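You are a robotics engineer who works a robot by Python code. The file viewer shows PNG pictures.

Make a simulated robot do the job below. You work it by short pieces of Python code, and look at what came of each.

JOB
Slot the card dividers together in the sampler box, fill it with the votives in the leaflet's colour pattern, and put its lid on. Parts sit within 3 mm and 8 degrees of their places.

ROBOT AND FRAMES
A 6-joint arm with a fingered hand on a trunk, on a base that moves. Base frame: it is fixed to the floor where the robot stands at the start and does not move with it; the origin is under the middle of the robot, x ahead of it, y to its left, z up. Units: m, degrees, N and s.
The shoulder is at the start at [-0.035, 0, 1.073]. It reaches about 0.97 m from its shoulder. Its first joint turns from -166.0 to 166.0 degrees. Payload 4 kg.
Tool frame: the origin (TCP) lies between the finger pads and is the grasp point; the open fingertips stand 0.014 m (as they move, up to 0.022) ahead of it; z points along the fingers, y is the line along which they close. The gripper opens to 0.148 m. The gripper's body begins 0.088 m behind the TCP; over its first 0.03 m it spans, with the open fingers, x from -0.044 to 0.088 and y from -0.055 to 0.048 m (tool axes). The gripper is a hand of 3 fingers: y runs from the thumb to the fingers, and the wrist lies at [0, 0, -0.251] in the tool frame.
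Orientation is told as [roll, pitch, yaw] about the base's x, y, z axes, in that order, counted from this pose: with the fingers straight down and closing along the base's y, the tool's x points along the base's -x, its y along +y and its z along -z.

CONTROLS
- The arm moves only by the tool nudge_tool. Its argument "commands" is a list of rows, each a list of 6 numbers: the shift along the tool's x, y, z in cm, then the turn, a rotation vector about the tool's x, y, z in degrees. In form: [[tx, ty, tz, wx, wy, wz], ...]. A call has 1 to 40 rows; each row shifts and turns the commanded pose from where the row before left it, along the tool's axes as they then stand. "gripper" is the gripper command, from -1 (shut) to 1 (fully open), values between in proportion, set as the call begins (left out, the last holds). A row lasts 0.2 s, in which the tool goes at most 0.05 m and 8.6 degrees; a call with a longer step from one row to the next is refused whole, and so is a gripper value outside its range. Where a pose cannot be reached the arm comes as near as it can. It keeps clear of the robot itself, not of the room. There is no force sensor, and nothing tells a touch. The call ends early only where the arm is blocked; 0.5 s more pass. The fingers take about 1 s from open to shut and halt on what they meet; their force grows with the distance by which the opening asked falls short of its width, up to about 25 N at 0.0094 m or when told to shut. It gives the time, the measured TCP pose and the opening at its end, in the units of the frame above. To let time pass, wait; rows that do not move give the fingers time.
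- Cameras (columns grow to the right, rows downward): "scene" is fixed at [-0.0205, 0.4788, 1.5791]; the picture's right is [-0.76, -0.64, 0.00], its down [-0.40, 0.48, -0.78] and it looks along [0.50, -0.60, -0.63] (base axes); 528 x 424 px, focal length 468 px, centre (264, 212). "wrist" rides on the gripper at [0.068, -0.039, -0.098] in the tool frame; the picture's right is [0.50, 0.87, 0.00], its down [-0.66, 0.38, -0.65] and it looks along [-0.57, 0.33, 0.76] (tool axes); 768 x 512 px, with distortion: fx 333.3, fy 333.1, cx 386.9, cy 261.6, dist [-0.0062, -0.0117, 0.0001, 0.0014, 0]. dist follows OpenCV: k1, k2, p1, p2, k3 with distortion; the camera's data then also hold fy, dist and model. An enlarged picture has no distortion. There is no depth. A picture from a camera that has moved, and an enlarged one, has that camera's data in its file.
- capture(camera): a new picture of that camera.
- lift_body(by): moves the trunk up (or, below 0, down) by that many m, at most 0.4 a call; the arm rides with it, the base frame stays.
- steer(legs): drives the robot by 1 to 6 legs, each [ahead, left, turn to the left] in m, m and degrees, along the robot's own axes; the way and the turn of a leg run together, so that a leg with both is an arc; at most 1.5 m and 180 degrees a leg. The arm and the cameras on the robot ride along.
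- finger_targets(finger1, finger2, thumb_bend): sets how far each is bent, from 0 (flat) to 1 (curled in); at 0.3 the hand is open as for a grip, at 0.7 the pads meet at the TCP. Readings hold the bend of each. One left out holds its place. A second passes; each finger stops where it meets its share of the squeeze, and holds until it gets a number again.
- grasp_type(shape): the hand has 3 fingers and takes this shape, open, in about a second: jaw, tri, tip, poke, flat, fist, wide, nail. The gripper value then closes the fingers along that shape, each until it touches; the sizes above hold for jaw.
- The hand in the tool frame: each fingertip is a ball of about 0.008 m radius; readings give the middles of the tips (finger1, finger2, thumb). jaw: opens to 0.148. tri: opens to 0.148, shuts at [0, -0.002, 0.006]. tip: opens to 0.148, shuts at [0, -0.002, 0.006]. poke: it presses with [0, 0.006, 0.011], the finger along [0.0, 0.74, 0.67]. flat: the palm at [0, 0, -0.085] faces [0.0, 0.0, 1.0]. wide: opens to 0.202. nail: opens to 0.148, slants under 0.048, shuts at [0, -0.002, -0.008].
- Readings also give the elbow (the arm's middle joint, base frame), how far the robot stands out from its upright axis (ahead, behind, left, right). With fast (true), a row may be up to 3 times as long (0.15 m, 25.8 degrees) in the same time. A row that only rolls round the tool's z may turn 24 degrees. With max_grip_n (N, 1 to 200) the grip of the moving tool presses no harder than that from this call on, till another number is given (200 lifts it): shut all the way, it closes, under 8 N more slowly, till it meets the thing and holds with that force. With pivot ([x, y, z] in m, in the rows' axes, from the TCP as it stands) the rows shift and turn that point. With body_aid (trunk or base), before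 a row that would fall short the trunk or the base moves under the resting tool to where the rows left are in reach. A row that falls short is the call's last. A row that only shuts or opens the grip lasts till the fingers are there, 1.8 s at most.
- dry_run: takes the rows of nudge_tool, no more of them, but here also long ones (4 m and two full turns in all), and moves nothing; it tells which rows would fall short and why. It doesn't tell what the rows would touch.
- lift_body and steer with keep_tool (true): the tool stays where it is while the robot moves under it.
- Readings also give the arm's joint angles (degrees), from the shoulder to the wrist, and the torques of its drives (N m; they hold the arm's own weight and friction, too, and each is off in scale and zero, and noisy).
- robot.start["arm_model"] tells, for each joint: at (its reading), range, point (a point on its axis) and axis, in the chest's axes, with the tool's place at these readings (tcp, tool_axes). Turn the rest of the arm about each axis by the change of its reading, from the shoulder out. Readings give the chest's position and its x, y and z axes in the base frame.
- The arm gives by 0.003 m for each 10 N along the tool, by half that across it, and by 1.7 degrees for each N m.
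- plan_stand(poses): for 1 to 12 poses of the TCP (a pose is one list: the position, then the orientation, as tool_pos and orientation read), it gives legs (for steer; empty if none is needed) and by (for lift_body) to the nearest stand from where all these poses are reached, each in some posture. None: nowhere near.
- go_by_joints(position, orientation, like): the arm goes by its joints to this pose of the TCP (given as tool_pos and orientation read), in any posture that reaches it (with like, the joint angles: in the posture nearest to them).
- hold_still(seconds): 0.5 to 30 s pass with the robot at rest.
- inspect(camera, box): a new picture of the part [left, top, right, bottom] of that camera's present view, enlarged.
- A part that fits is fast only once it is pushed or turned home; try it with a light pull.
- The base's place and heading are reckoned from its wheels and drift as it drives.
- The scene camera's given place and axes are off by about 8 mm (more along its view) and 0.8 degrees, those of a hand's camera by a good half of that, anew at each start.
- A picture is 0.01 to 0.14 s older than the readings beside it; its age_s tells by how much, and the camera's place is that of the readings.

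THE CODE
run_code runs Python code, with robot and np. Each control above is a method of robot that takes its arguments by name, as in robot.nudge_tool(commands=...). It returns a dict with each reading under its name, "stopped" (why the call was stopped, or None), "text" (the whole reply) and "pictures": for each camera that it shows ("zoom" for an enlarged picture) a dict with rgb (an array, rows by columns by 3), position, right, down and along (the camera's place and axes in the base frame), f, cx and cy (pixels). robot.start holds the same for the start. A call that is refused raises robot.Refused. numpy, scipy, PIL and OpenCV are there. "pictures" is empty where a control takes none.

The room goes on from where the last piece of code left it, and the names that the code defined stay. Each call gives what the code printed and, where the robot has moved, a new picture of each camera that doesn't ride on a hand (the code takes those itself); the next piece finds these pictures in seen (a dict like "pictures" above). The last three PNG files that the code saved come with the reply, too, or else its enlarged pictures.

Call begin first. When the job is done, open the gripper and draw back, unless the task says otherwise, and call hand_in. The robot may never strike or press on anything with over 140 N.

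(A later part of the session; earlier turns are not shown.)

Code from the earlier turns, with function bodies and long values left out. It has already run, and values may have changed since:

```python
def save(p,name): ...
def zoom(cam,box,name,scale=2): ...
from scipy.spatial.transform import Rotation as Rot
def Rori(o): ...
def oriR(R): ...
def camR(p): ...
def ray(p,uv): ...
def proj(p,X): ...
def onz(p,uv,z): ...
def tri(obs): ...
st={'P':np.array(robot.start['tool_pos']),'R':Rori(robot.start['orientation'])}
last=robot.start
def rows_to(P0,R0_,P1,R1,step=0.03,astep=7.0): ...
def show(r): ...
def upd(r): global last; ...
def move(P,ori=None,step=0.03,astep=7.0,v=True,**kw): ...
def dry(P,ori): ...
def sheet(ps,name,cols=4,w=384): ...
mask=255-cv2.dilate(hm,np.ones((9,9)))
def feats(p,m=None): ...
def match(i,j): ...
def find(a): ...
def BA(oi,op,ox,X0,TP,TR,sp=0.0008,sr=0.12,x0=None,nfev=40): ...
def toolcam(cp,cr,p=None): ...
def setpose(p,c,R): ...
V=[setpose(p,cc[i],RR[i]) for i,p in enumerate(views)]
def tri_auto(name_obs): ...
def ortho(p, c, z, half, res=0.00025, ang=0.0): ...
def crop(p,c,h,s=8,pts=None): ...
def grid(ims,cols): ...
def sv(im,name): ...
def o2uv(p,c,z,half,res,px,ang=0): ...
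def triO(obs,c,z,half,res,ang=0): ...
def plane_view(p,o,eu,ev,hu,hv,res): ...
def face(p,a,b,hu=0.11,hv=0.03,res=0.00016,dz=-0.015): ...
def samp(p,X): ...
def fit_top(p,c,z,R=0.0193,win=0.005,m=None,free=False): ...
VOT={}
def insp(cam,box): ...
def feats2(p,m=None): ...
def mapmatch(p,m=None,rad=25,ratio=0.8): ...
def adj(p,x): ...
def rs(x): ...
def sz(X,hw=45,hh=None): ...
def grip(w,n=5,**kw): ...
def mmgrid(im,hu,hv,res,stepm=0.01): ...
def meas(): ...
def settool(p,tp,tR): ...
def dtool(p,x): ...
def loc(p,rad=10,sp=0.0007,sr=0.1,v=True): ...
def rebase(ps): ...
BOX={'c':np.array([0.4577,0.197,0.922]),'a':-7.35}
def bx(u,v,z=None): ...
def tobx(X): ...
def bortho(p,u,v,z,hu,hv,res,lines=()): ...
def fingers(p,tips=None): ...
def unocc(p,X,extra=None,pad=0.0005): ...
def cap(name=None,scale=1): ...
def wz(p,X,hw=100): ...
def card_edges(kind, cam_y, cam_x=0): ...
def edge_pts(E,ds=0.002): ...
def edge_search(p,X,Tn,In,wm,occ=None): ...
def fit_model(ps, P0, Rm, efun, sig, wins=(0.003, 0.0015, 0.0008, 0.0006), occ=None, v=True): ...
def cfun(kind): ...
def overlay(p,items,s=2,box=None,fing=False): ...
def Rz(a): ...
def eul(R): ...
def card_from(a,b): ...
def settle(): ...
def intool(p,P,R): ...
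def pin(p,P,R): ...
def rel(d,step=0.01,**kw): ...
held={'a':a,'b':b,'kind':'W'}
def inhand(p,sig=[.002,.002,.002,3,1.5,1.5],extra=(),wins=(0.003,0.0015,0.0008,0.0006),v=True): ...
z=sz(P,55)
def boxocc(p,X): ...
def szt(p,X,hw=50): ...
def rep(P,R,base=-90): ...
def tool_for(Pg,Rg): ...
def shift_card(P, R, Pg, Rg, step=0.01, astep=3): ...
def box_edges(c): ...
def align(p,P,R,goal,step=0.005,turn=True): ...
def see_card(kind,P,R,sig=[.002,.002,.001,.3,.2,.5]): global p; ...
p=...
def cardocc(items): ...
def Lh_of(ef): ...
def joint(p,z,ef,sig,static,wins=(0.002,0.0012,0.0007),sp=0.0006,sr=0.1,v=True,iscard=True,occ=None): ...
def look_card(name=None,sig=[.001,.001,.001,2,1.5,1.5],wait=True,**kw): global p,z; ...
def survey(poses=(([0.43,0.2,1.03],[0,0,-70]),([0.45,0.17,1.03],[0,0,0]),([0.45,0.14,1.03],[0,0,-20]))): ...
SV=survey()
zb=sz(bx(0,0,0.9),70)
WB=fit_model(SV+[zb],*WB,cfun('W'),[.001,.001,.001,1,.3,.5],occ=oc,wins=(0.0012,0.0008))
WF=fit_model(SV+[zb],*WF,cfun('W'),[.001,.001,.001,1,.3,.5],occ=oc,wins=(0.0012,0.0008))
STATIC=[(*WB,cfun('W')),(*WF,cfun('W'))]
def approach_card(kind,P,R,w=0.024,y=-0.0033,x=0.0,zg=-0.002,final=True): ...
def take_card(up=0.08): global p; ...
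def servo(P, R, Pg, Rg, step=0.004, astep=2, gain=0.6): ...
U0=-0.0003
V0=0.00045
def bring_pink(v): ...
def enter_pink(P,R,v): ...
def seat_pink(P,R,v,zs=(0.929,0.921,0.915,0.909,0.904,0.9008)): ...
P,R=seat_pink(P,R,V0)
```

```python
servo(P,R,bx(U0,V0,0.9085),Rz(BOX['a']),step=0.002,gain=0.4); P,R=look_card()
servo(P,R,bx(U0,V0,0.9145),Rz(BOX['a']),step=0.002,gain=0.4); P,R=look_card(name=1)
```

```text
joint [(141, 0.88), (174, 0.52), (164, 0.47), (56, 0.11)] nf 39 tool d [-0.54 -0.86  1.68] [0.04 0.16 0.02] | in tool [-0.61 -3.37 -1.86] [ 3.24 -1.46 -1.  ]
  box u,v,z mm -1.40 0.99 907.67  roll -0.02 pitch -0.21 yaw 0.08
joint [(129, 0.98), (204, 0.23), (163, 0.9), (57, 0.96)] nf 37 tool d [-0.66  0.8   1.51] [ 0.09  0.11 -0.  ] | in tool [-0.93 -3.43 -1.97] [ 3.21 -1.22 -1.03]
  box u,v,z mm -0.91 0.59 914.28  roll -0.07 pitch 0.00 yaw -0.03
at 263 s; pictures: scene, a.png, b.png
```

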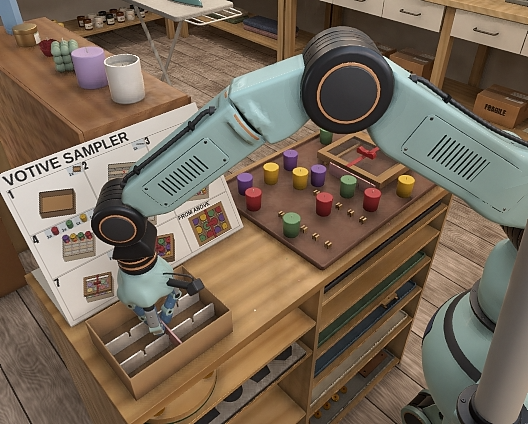

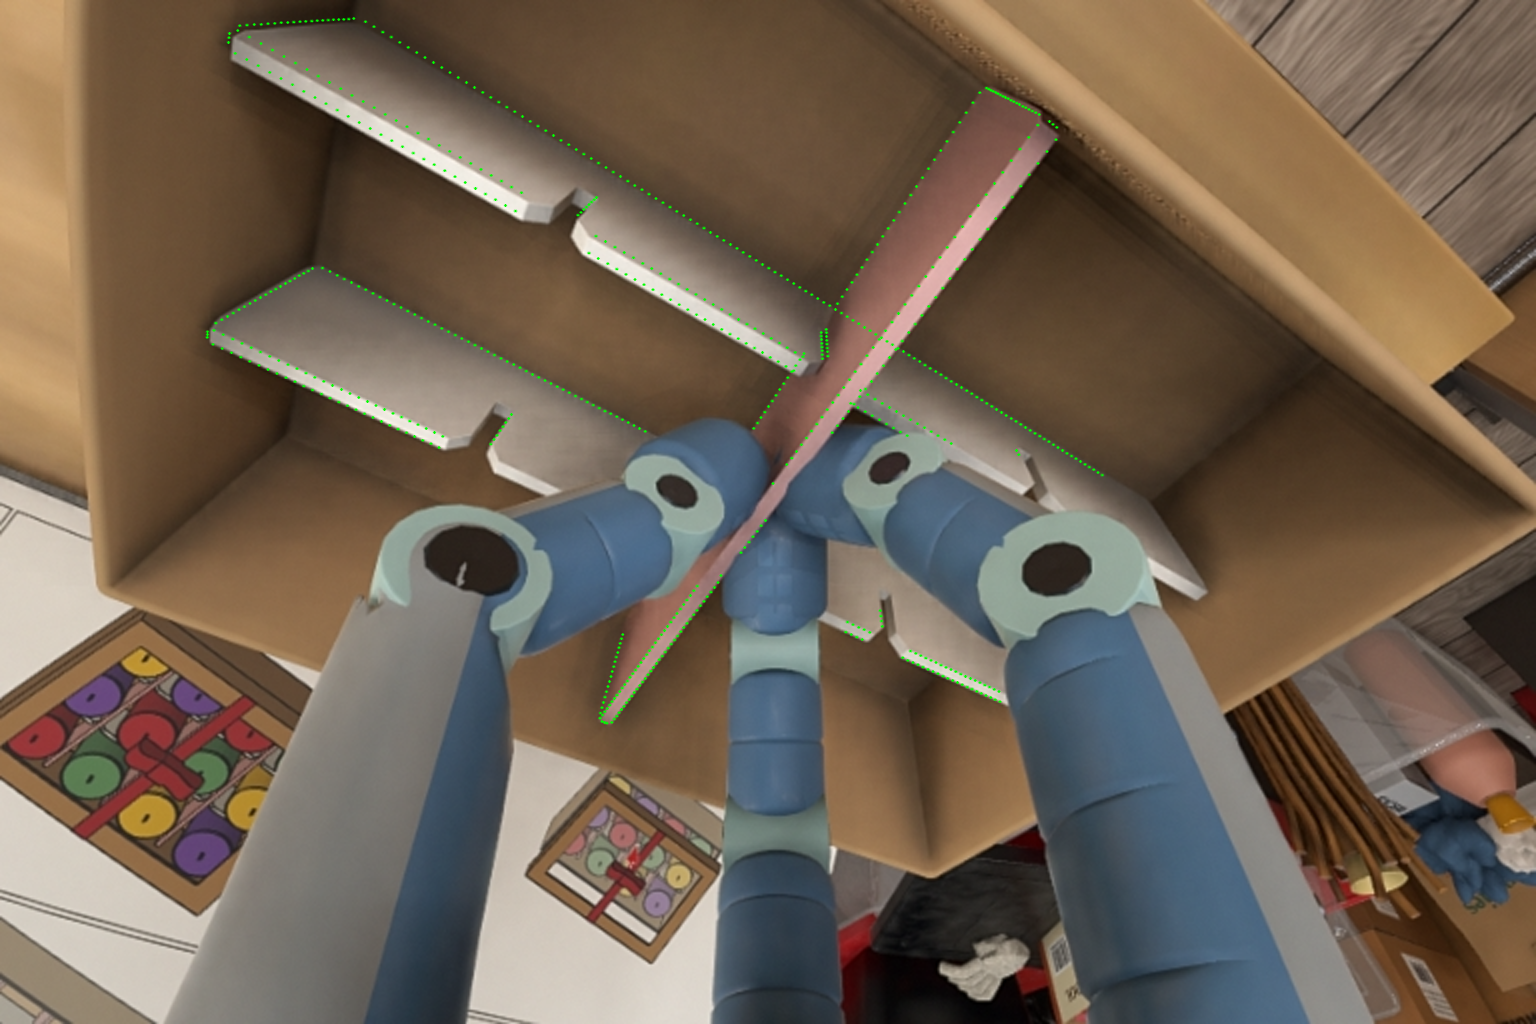

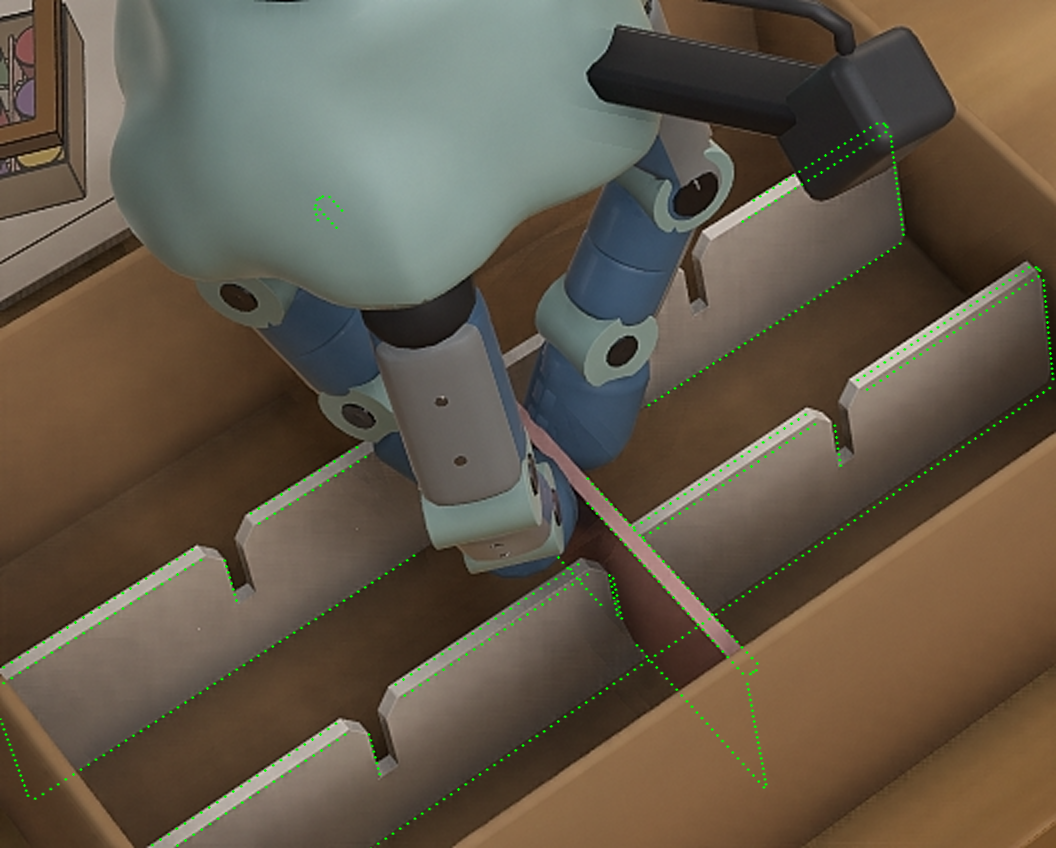

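```python
def release_pink(v):
    global p,z
    grip(0.019,n=6); settle(); p=loc(cap()); z=szt(p,bx(0,v,0.9),60)
    K_=(bx(U0,v,0.9006),Rz(BOX['a']),cfun('K'))
    sv(overlay(p,STATIC+[K_]),'a.png'); sv(overlay(z,STATIC+[K_]),'b.png')
release_pink(V0)
```

```text
grip 0.019 -> 0.0199 [0.65, 0.65, 0.65] [[0.015, 0.0095, 0.0063], [-0.0156, 0.0098, 0.0046], [-0.0001, -0.0172, 0.0059]]
loc n 36 inl 24 med 0.60 d [0.03 0.64 0.61] [ 0.06 -0.04  0.02]
at 265 s; pictures: scene, a.png, b.png
```

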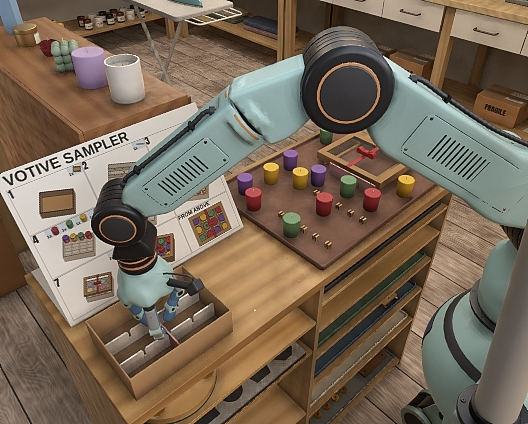

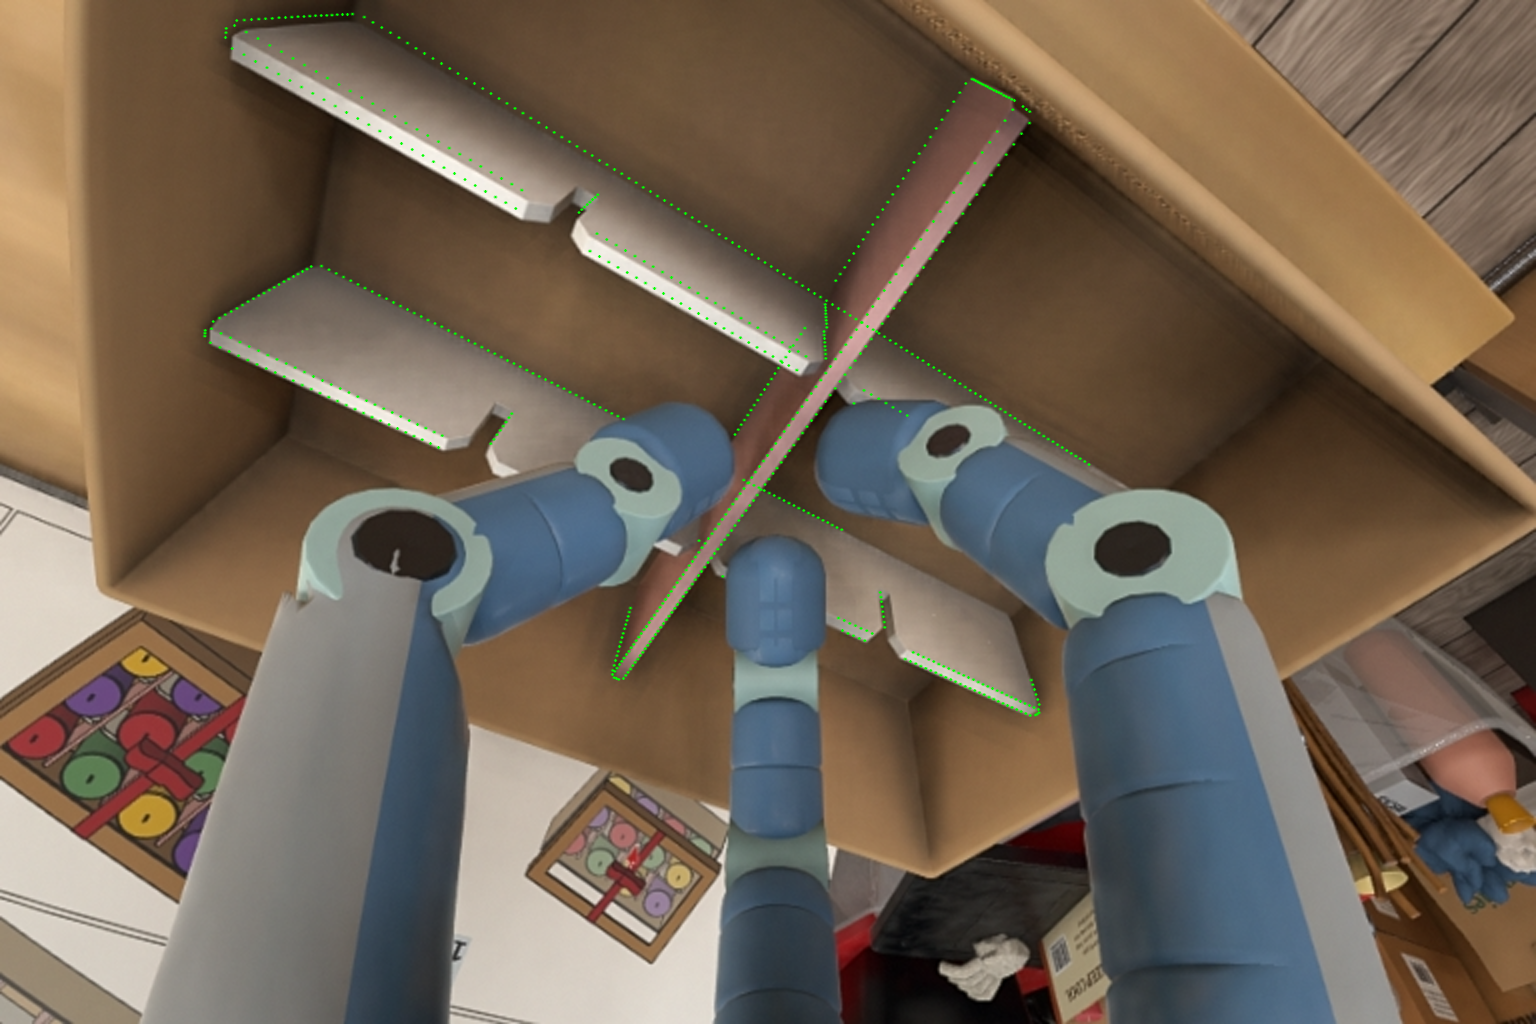

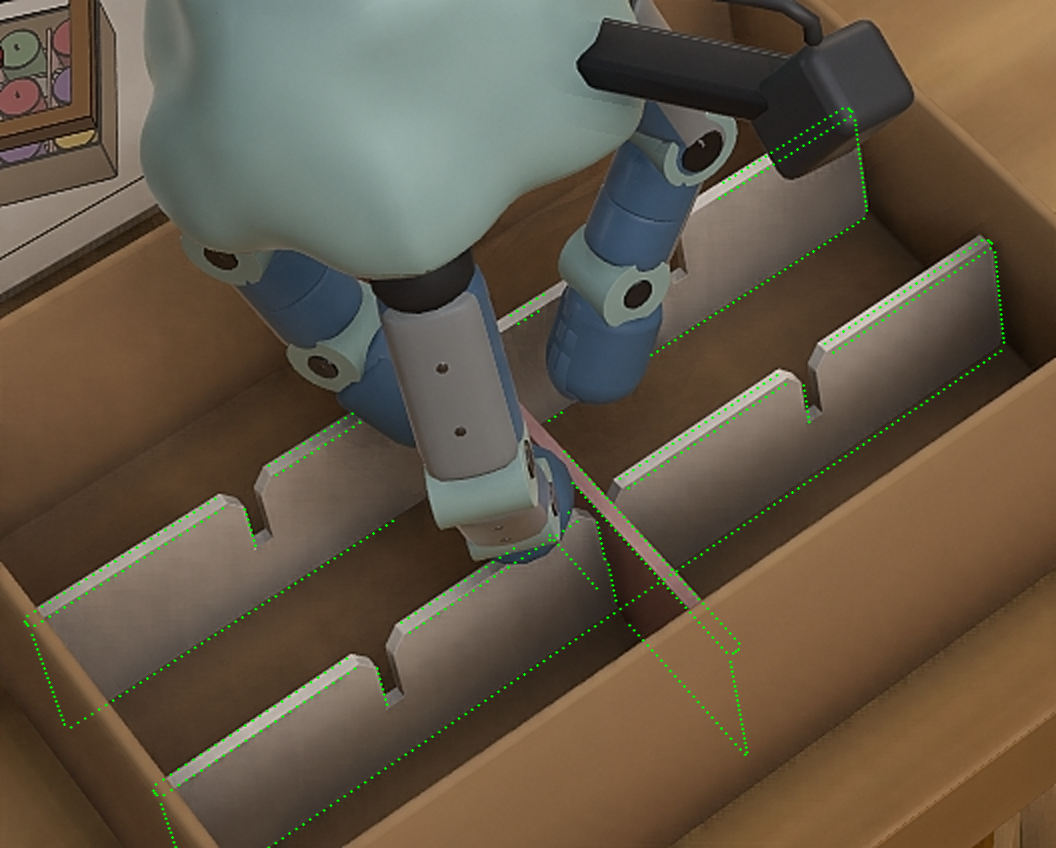

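```python
CARDS=[[*WB,'W'],[*WF,'W'],[bx(U0,V0,0.9006),Rz(BOX['a']),'K']]
def resurvey():
    global STATIC,SV,zb
    rel([0,0,0.02],step=0.005); rel([0,0,0.08],step=0.02); grip(0.1,n=2)
    SV=survey((([0.45,0.14,1.03],[0,0,-10]),([0.45,0.2,1.03],[0,0,-45]),([0.44,0.22,1.03],[0,0,-85]))); move([0.42,-0.05,1.03],[0,0,-60],v=False); zb=sz(bx(0,0,0.9),70)
    for c in CARDS:
        oc=cardocc([(a,b,0.0975 if k=='W' else 0.0725) for a,b,k in CARDS])
        c[0],c[1]=fit_model(SV+[zb],c[0],c[1],cfun(c[2]),[.001,.001,.001,1,.5,.7],occ=oc,wins=(0.002,0.0012,0.0008)); rep(c[0],c[1],-90 if c[2]=='W' else 0)
    STATIC=[(a,b,cfun(k)) for a,b,k in CARDS]
    sv(overlay(SV[1],STATIC),'a.png'); sv(overlay(zb,STATIC),'b.png')
resurvey()
A=((0.45,-0.525),0.902,(0.12,0.125),0.00035,-7)
K2P,K2R=card_from(*[triO(o,*A)[0] for o in ([(0,(72,585)),(1,(73,586)),(7,(74,587))],[(0,(71,172)),(1,(71,174)),(2,(71,174)),(7,(72,173))])])
K3P,K3R=card_from(*[triO(o,*A)[0] for o in ([(0,(643,592)),(1,(641,592)),(2,(641,592))],[(0,(664,180)),(1,(662,182)),(2,(661,183)),(7,(664,183))])])
K2P,K2R=fit_model([V[i] for i in (0,1,2,3)],K2P,K2R,cfun('K'),[.001,.001,.0005,.3,.2,.5],wins=(0.001,0.0008)); print(K2P,eul(K2R))
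print(K3P,eul(K3R))
Lc=[triO(o,*A)[0] for o in ([(0,(140,587)),(1,(138,583)),(2,(140,584)),(7,(132,575))],[(0,(590,586)),(1,(588,581)),(2,(590,583))])]; print(Lc)
print('lid edge from K2',(Lc[0]-K2P)@K2R,' from K3',(Lc[1]-K3P)@K3R,'G2 from K2',(VOT['G2']-K2P)@K2R, 'P3',(VOT['P3']-K2P)@K2R)
```

```text
grip 0.1 -> 0.0992 [0.43, 0.43, 0.43] [[0.0501, 0.0287, 0.005], [-0.0506, 0.0286, 0.0064], [0.0005, -0.0583, 0.0061]]
loc n 102 inl 90 med 0.31 d [ 0.37 -0.25 -0.03] [ 0.03 -0.02 -0.01]
loc n 128 inl 106 med 0.28 d [ 0.21 -0.47  0.38] [ 0.05 -0.04  0.03]
loc n 94 inl 74 med 0.32 d [ 0.17  0.2  -0.42] [ 0.   -0.03  0.04]
fit n 1101 inl 0.92 d mm [ 0.17  0.73 -0.1 ] deg [-0.04  0.03  0.01] sd [0.05 0.04 0.07 0.04 0.06 0.03]
  box u,v,z mm 25.04 0.34 900.58  roll 0.30 pitch 0.01 yaw -0.16
fit n 1062 inl 0.89 d mm [ 0.16  0.94 -0.14] deg [-0.1  -0.05  0.42] sd [0.06 0.02 0.06 0.04 0.05 0.02]
  box u,v,z mm -24.54 0.26 900.45  roll 0.26 pitch -0.04 yaw 0.36
fit n 811 inl 0.83 d mm [ 0.65  0.07 -0.02] deg [0.67 0.17 0.13] sd [0.08 0.02 0.05 0.07 0.06 0.02]
  box u,v,z mm 0.35 0.52 900.58  roll 0.67 pitch 0.17 yaw 0.13
fit n 948 inl 0.91 d mm [ 0.3  -0.25 -0.55] deg [-0.18  0.14  0.14] sd [0.06 0.02 0.07 0.04 0.08 0.02]
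[ 0.4494 -0.4246  0.902 ] [-0.1835  0.1358 -6.7074]
[ 0.4217 -0.6255  0.9022] [ 0.      0.     -9.4608]
[array([ 0.3757, -0.4405,  0.8976]), array([ 0.3565, -0.5987,  0.8985])]
lid edge from K2 [-0.0714 -0.0244 -0.0046]  from K3 [-0.0687  0.0158 -0.0037] G2 from K2 [-0.0213  0.0403  0.0117] P3 [0.0618 0.0577 0.012 ]
at 277 s; pictures: scene, a.png, b.png
```

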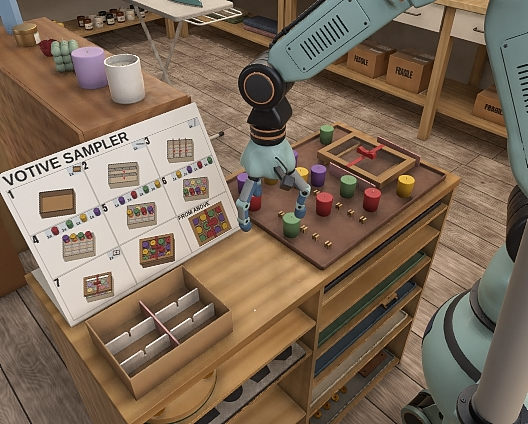

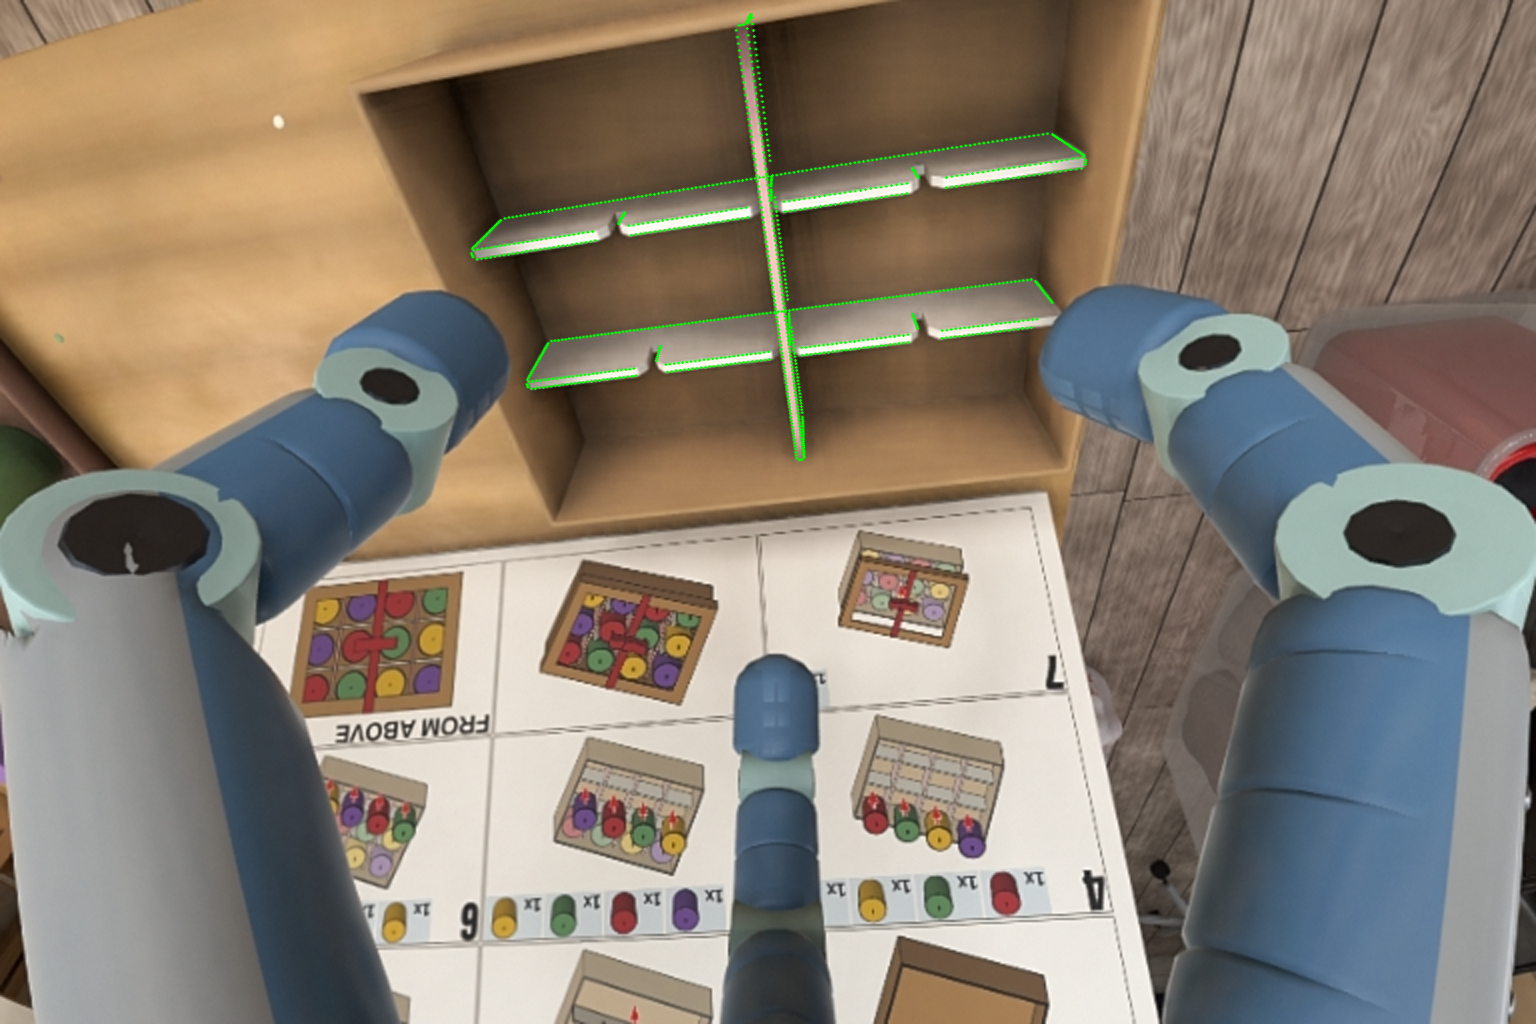

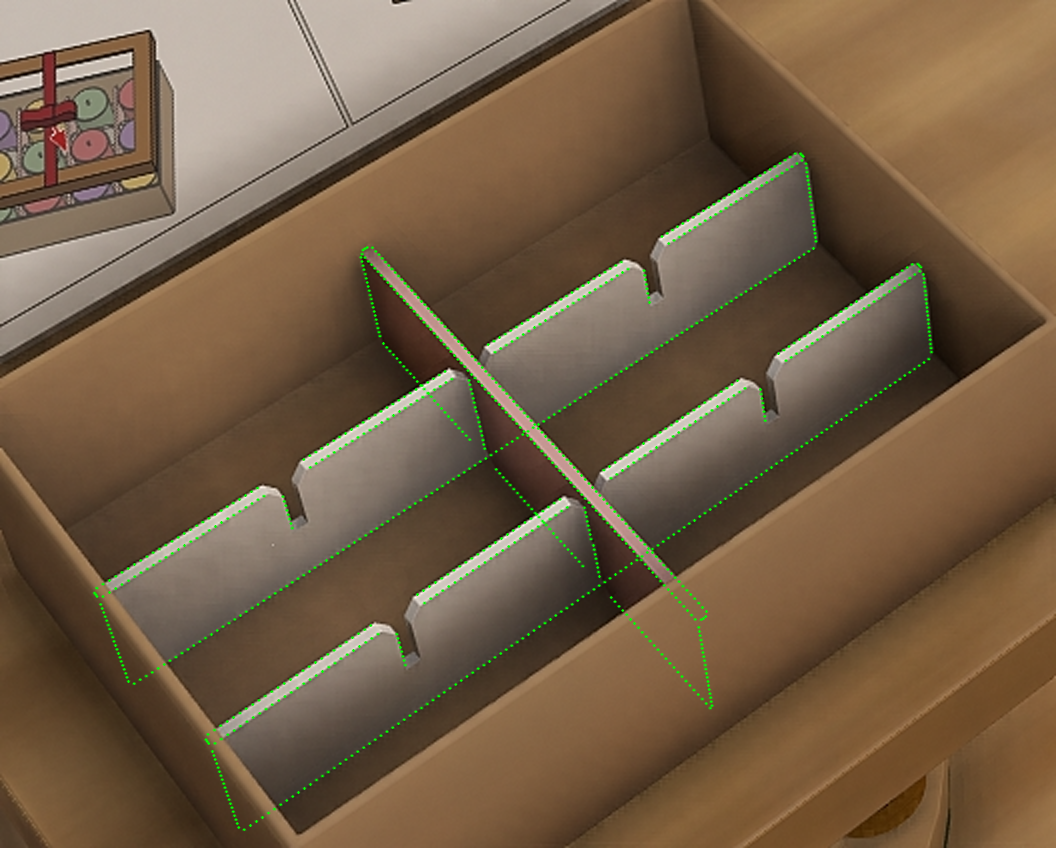

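```python
VD={'rt':0.0195,'rb':0.018,'h':0.045}
def vot_edges(c,rt=None,rb=None,h=None):
    rt=rt or VD['rt']; rb=rb or VD['rb']; h=h or VD['h']; E=[]; a0=np.arctan2(c[1],c[0]); d=np.hypot(c[0],c[1])
    def arc(r,z,a,b,n):
        t=np.linspace(a,b,n+1)
        for i in range(n): E.append(([r*np.cos(t[i]),r*np.sin(t[i]),z],[r*np.cos(t[i]+(t[1]-t[0])*.67),r*np.sin(t[i]+(t[1]-t[0])*.67),z],None))
    arc(rt-0.0002,-0.0004,0,2*np.pi,30)
    rc=rt+(rt-rb)/h*c[2]
    if d>rc*1.1:
        w=np.arccos(rc/d); arc(rb,-h+0.0003,a0-w+0.1,a0+w-0.1,12)
        for s in(-1,1):
            u=np.array([np.cos(a0+s*w),np.sin(a0+s*w),0]); E.append((u*(rt-(rt-rb)*.08)+[0,0,-.08*h],u*(rb+(rt-rb)*.08)+[0,0,-.92*h],None))
    return E
for rb in (0.017,0.0175,0.018,0.0185):
    for h in (0.044,0.045,0.046):
        print(rb,h,end=' '); P,R=fit_model([V[i] for i in (0,2,3,4,6,7,8,10,11)],VOT['R2'],np.eye(3),lambda c:vot_edges(c,rb=rb,h=h),[.001,.001,.001,.05,.05,.01],wins=(0.0015,0.001))
```

```text
0.017 0.044 fit n 1270 inl 0.42 d mm [-0.2  -0.14  0.09] deg [-0.07  0.1  -0.  ] sd [0.02 0.02 0.04 0.04 0.04 0.01]
0.017 0.045 fit n 1296 inl 0.43 d mm [-0.17 -0.06  0.17] deg [ 0.03  0.07 -0.  ] sd [0.02 0.02 0.04 0.04 0.04 0.01]
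0.017 0.046 fit n 1315 inl 0.46 d mm [-0.12  0.02  0.24] deg [ 0.15  0.   -0.  ] sd [0.02 0.02 0.04 0.04 0.04 0.01]
0.0175 0.044 fit n 1295 inl 0.50 d mm [-0.14 -0.02  0.19] deg [ 0.08  0.03 -0.  ] sd [0.02 0.02 0.04 0.04 0.04 0.01]
0.0175 0.045 fit n 1297 inl 0.54 d mm [-0.07  0.04  0.31] deg [ 0.17 -0.03 -0.  ] sd [0.02 0.02 0.03 0.04 0.04 0.01]
0.0175 0.046 fit n 1312 inl 0.60 d mm [-0.03  0.06  0.49] deg [ 0.19 -0.08 -0.  ] sd [0.02 0.02 0.03 0.04 0.04 0.01]
0.018 0.044 fit n 1295 inl 0.63 d mm [-0.03  0.06  0.41] deg [ 0.18 -0.09 -0.  ] sd [0.02 0.02 0.03 0.04 0.04 0.01]
0.018 0.045 fit n 1295 inl 0.65 d mm [-0.    0.08  0.62] deg [ 0.18 -0.11 -0.  ] sd [0.02 0.02 0.03 0.04 0.04 0.01]
0.018 0.046 fit n 1312 inl 0.59 d mm [-0.01  0.05  0.78] deg [ 0.12 -0.1  -0.  ] sd [0.02 0.02 0.03 0.04 0.04 0.01]
0.0185 0.044 fit n 1296 inl 0.55 d mm [0.01 0.08 0.67] deg [ 0.15 -0.12 -0.  ] sd [0.02 0.02 0.03 0.04 0.04 0.01]
0.0185 0.045 fit n 1287 inl 0.52 d mm [-0.01  0.04  0.77] deg [ 0.08 -0.09 -0.  ] sd [0.02 0.02 0.03 0.04 0.04 0.01]
0.0185 0.046 fit n 1284 inl 0.49 d mm [-0.04 -0.01  0.82] deg [ 0.01 -0.05 -0.  ] sd [0.02 0.02 0.04 0.04 0.04 0.01]
at 277 s; pictures: none, as the robot has not moved
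```

```python
VOT['P1']=np.array([0.636,-0.226,0.9136]); VOT['G3']=np.array([0.62,-0.565,0.9136])
for n in ('P1','G3'):
    for it in range(2):
        fs=[fit_top(V[i],VOT[n],0.9136,m=mask,win=0.008 if it==0 else 0.003) for i in range(13)]; fs=[f for f in fs if f and f[2]>0.35]
        VOT[n]=np.median([f[0] for f in fs],0); 
    print(n,VOT[n],len(fs),np.std([f[0] for f in fs],0))
OBST={'K2':(K2P,K2R,[0.0725,0.0015,0.034]),'K3':(K3P,K3R,[0.0725,0.0015,0.034]),'lid':(np.array([0.4695,-0.5322,0.898]),Rz(-6.9),[0.104,0.0795,0.03])}
def sd_cyl(X,c,r=0.0195,h=0.045):
    dr=np.hypot(X[:,0]-c[0],X[:,1]-c[1])-r; dz=X[:,2]-c[2]; return np.where((dr>0)&(dz>0),np.hypot(dr,dz),np.maximum(dr,dz))
def sd_box(X,P,R,s):
    a=(X-P)@R; d=np.c_[abs(a[:,0])-s[0],abs(a[:,1])-s[1],a[:,2]]; return np.linalg.norm(np.maximum(d,0),axis=1)+np.minimum(d.max(1),0)
def tips_for(w):
    r=w/2+0.008; return np.array([[r*.866,r*.5,.006],[-r*.866,r*.5,.006],[0,-r,.006]])
def hand_spheres(tp,tR,w):
    B=fingers({'tp':tp,'tR':tR},tips_for(w)); B[:,3]=np.minimum(B[:,3],0.0115); return B
def pick_yaw(n,w=0.054,pref=-70):
    best=[]
    for yaw in np.arange(-130,-9,5.):
        B=hand_spheres(VOT[n]+[0,0,0.002],Rori([0,0,yaw]),w)
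        d=min([(sd_cyl(B[:,:3],c)-B[:,3]).min() for m,c in VOT.items() if m!=n]+[(sd_box(B[:,:3],*o)-B[:,3]).min() for o in OBST.values()]+[0.05])
        best.append((min(d,0.012)-abs(yaw-pref)*1e-5,yaw,d))
    b=max(best); print(n,'yaw',b[1],'clear mm %.1f'%(b[2]*1000)); return b[1]
def see_vot(P,R=np.eye(3),sig=[.002,.002,.0005,.2,.2,.01],wins=(0.004,0.002,0.001,0.0007)):
    global p
    settle(); p=cap(); P,R=fit_model([p],P,R,vot_edges,sig,wins=wins); a,b=intool(p,P,R); print('   in tool mm',(a*1000).round(2),'axis',np.degrees(b[:2,2]).round(2)); return P,R
def valign(p,P,goal,step=0.005):
    d=p['tR']@(p['tR'].T@(P-p['tp'])-np.array(goal)); d[:2]*=np.where(abs(d[:2])<0.0012,0.6,1); rel(d,step=step)
def approach_vot(n,dep=0.0045,yaw=None,w=0.054):
    yaw=pick_yaw(n,w) if yaw is None else yaw; c=VOT[n]; zg=0.006-dep
    if st['P'][2]<0.975: rel([0,0,0.98-st['P'][2]],step=0.02)
    move([c[0],c[1],0.985],[0,0,yaw],v=False,gripper=w/0.148*2-1)
    move([c[0],c[1],0.936],step=0.015,v=False); P,R=see_vot(c)
    valign(p,P,[0,0,zg]); P,R=see_vot(P,sig=[.002,.002,.001,.2,.2,.01]); a,_=intool(p,P,R)
    if np.abs(a-[0,0,zg]).max()>0.0008: valign(p,P,[0,0,zg]); P,R=see_vot(P,sig=[.002,.002,.001,.2,.2,.01])
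    held.update(kind='V',name=n); held['a'],held['b']=intool(p,P,R); sv(overlay(p,[(P,R,vot_edges)]),'a.png'); return P,R
move([0.42,-0.25,1.0],[0,0,-66],v=False)
P,R=approach_vot('G2'); sv(sz(P,35)['rgb'],'b.png')
```

```text
P1 [ 0.6358 -0.2259  0.9136] 6 [0.0001 0.0004 0.    ]
G3 [ 0.6206 -0.5641  0.9136] 4 [0.0003 0.0001 0.    ]
G2 yaw -65.0 clear mm 11.9
fit n 160 inl 0.81 d mm [-0.61  0.04  0.78] deg [ 0.17 -0.33 -0.  ] sd [0.11 0.09 0.18 0.12 0.13 0.01]
   in tool mm [ 1.15  0.61 22.01] axis [ 0.04 -0.66]
fit n 161 inl 0.84 d mm [0.74 0.2  0.02] deg [-0.08 -0.46 -0.  ] sd [0.11 0.1  0.16 0.14 0.13 0.01]
   in tool mm [ 0.57 -0.08  1.64] axis [ 0.26 -0.65]
at 284 s; pictures: scene, a.png, b.png
```

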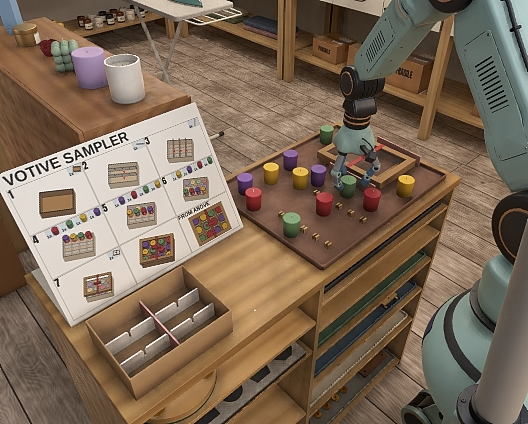

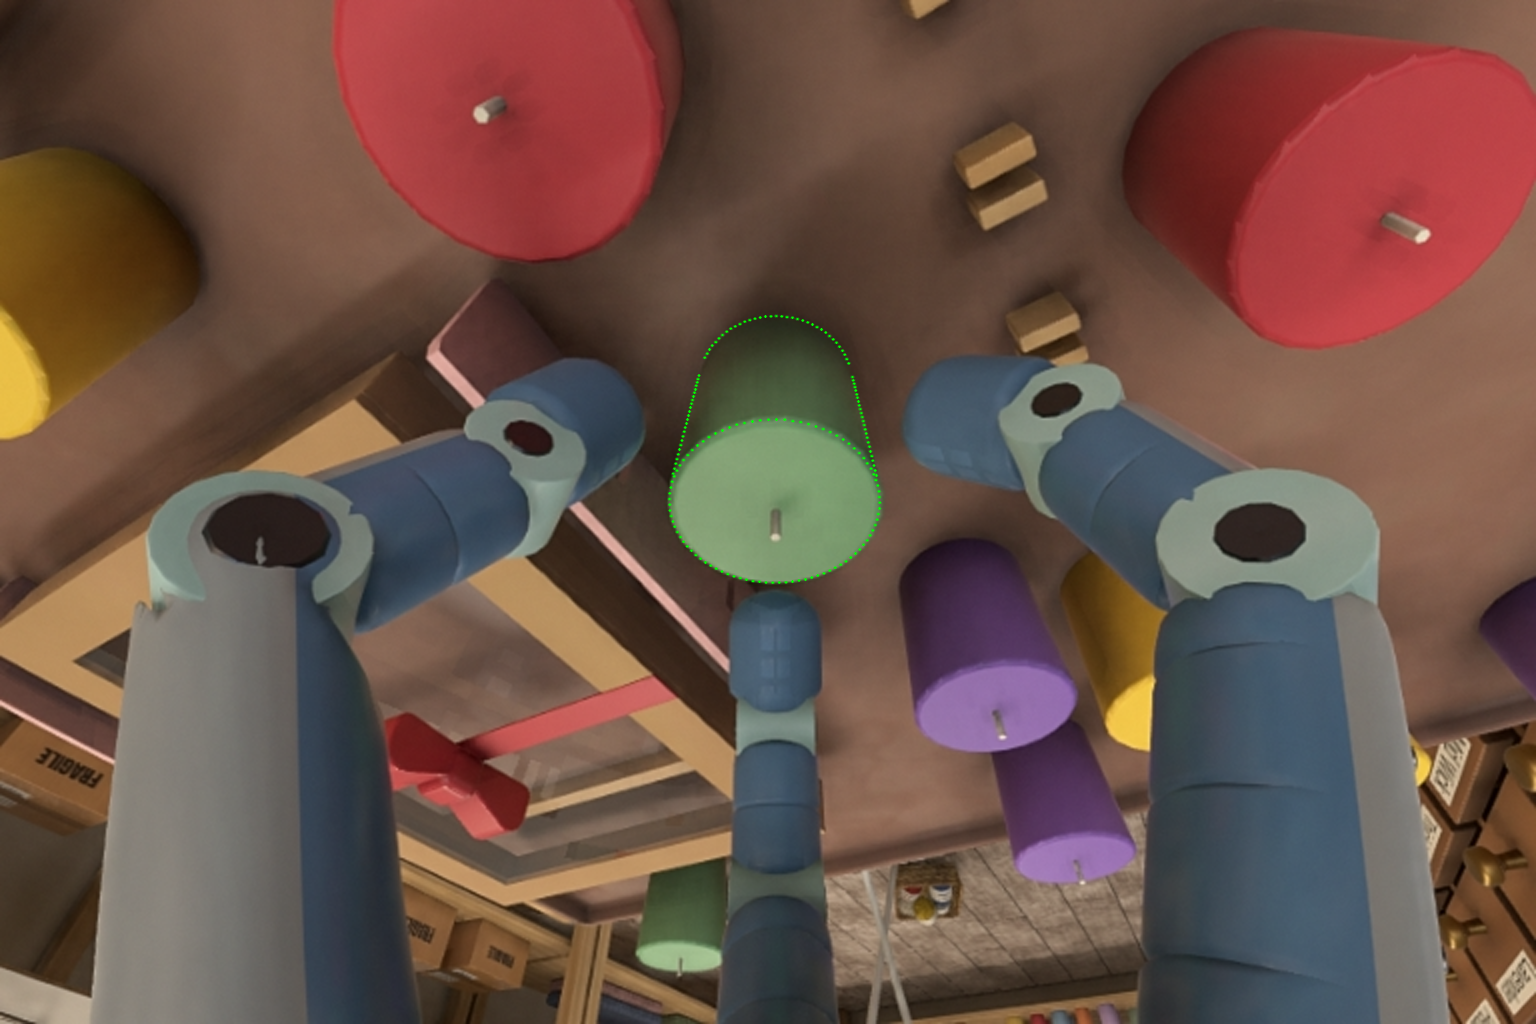

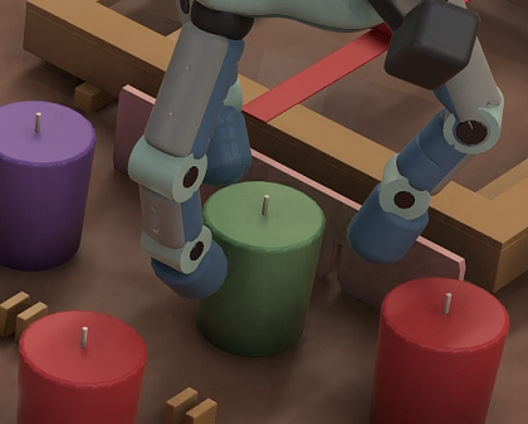

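```python
def vin(sig=[.002,.002,.002,3,3,.01],wins=(0.003,0.0015,0.001,0.0007)):
    global p
    settle(); p=cap(); P,R=fit_model([p],p['tp']+p['tR']@held['a'],p['tR']@held['b'],vot_edges,sig,wins=wins,v=False); held['a'],held['b']=intool(p,P,R)
    print('   in tool mm',(held['a']*1000).round(2),'axis',np.degrees(held['b'][:2,2]).round(2),'w',last['gripper_width'],'tips z',[t[2] for t in last['fingertips']]); return P,R
grip(0,n=6,max_grip_n=6); vin(); rel([0,0,0.004],step=0.002); P,R=vin(); sv(overlay(p,[(P,R,vot_edges)]),'a.png'); sv(sz(P,35)['rgb'],'b.png')
```

```text
grip 0 -> 0.036 [0.6, 0.6, 0.61] [[0.0216, 0.0129, 0.006], [-0.0224, 0.0136, 0.005], [-0.0005, -0.0241, 0.0057]]
   in tool mm [0.93 0.29 1.02] axis [ 1.6  -1.19] w 0.036 tips z [0.006, 0.005, 0.0057]
   in tool mm [0.45 0.42 1.45] axis [ 1.53 -1.4 ] w 0.036 tips z [0.006, 0.005, 0.0057]
at 288 s; pictures: scene, a.png, b.png
```

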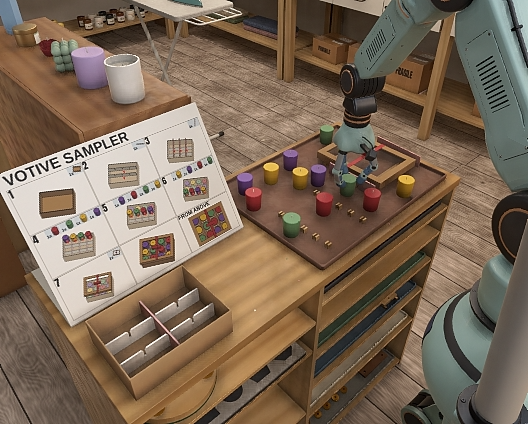

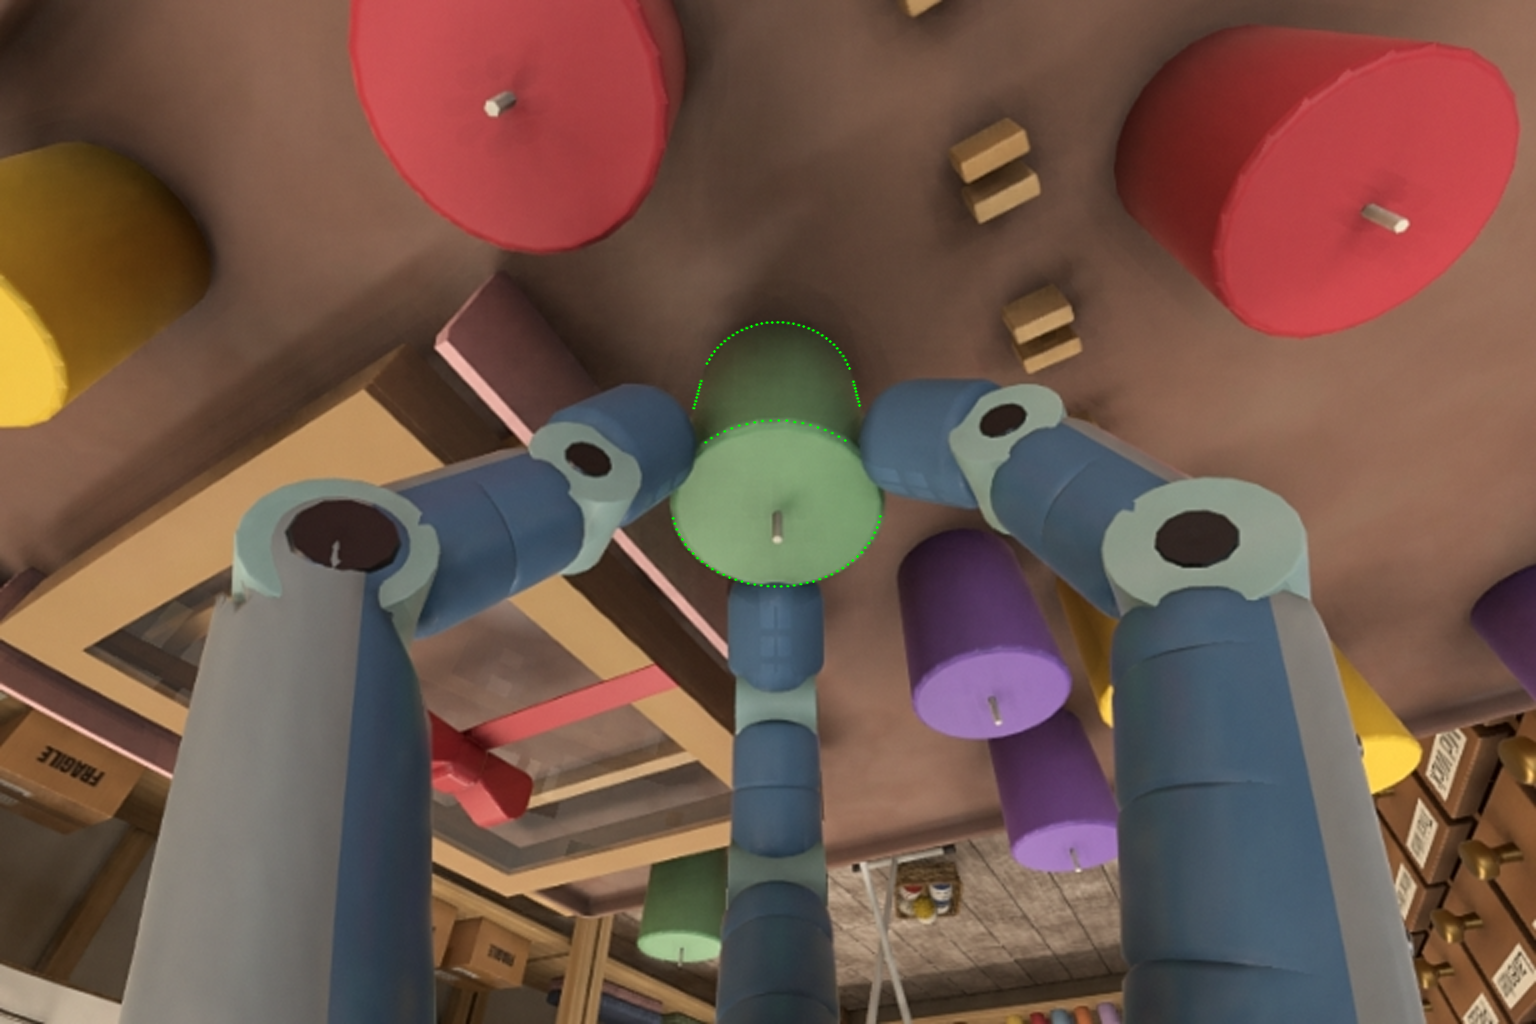

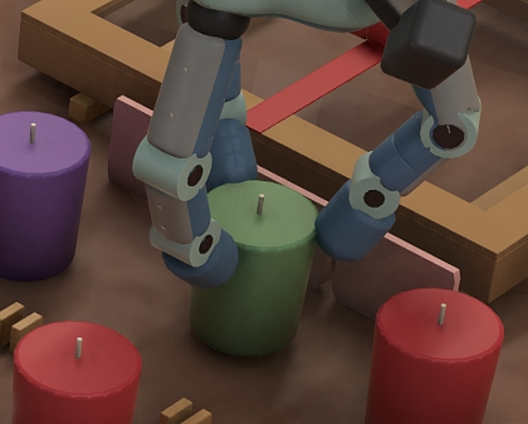

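```python
rel([0,0,0.07],step=0.015); vin()
spot=np.array([0.372,-0.243])
move([*spot,0.985],v=False,step=0.025); vin(); move([*spot,0.925],v=False,step=0.015); P,R=vin(); print(P)
def upright(R):
    zc=R[:,2]; ax=np.cross(zc,[0,0,1]); return Rot.from_rotvec(ax).as_matrix()@R
shift_card(P,R,np.array([*spot,0.9145]),upright(R),step=0.003); P,R=vin(); print(P)
grip(0.05,n=5); P2,R2=see_vot(np.array([*P[:2],0.914])); print(P2,(P2-P)*1000); VOT['G2']=np.array([*P2[:2],0.9136])
rel([0,0,0.07],step=0.015)
```

```text
in tool mm [0.45 0.42 1.57] axis [ 0.86 -1.21] w 0.0357 tips z [0.006, 0.0054, 0.0057]
   in tool mm [0.2  0.7  1.76] axis [ 0.58 -1.06] w 0.0357 tips z [0.006, 0.0054, 0.0057]
   in tool mm [0.7  0.62 1.57] axis [ 0.59 -0.43] w 0.0349 tips z [0.006, 0.0054, 0.0057]
[ 0.3709 -0.2432  0.9242]
   in tool mm [1.12 0.44 1.28] axis [ 0.87 -0.39] w 0.0352 tips z [0.0062, 0.0061, 0.0057]
[ 0.3722 -0.2425  0.9155]
grip 0.05 -> 0.0493 [0.56, 0.56, 0.57] [[0.0284, 0.0171, 0.0058], [-0.0297, 0.016, 0.0064], [0.0, -0.0328, 0.0055]]
fit n 161 inl 0.74 d mm [0.33 0.31 0.83] deg [-0.31 -0.21  0.  ] sd [0.13 0.09 0.16 0.13 0.14 0.01]
   in tool mm [1.22 0.81 1.96] axis [1.09 0.03]
[ 0.3725 -0.2422  0.9148] [ 0.334   0.3112 -0.6315]
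at 299 s; pictures: scene
```

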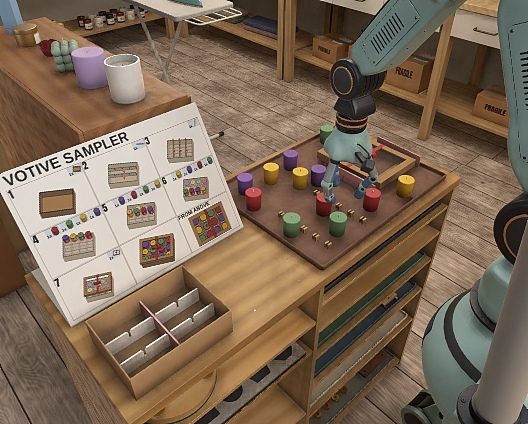

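```python
K2R=Rz(-186.7)
P,R=approach_card('K',K2P,K2R,w=0.021,y=-0.003,zg=-0.0015); sv(sz(P,35)['rgb'],'b.png')
```

```text
grip 0.021 -> 0.0196 [0.64, 0.65, 0.65] [[0.0159, 0.0083, 0.0058], [-0.0165, 0.0086, 0.006], [-0.0006, -0.0189, 0.0058]]
fit n 161 inl 0.97 d mm [0.94 0.36 0.43] deg [ 0.03 -0.01 -0.05] sd [0.08 0.09 0.28 0.11 0.17 0.07]
in tool mm [-0.02 -3.62 31.67] deg [ 0.05 -0.16 -0.04]
fit n 214 inl 0.97 d mm [-1.16  0.   -0.12] deg [ 0.01  0.01 -0.03] sd [0.08 0.1  0.31 0.11 0.17 0.06]
in tool mm [ 0.64 -3.07 18.49] deg [ 0.04 -0.16 -0.06]
fit n 223 inl 0.97 d mm [ 0.25 -0.81  1.22] deg [ 0.1  -0.03  0.04] sd [0.08 0.12 0.3  0.13 0.16 0.07]
in tool mm [-0.59 -3.31 -1.66] deg [ 0.11 -0.17 -0.07]
t 309.4 pos [0.4494, -0.4273, 0.9014] ori [0.0, 0.2, 173.1] w 0.0196 J [22.5, 36.5, 0.0, 99.2, 3.9, 38.5, 64.0] stop None
at 309 s; pictures: scene, a.png, b.png
```

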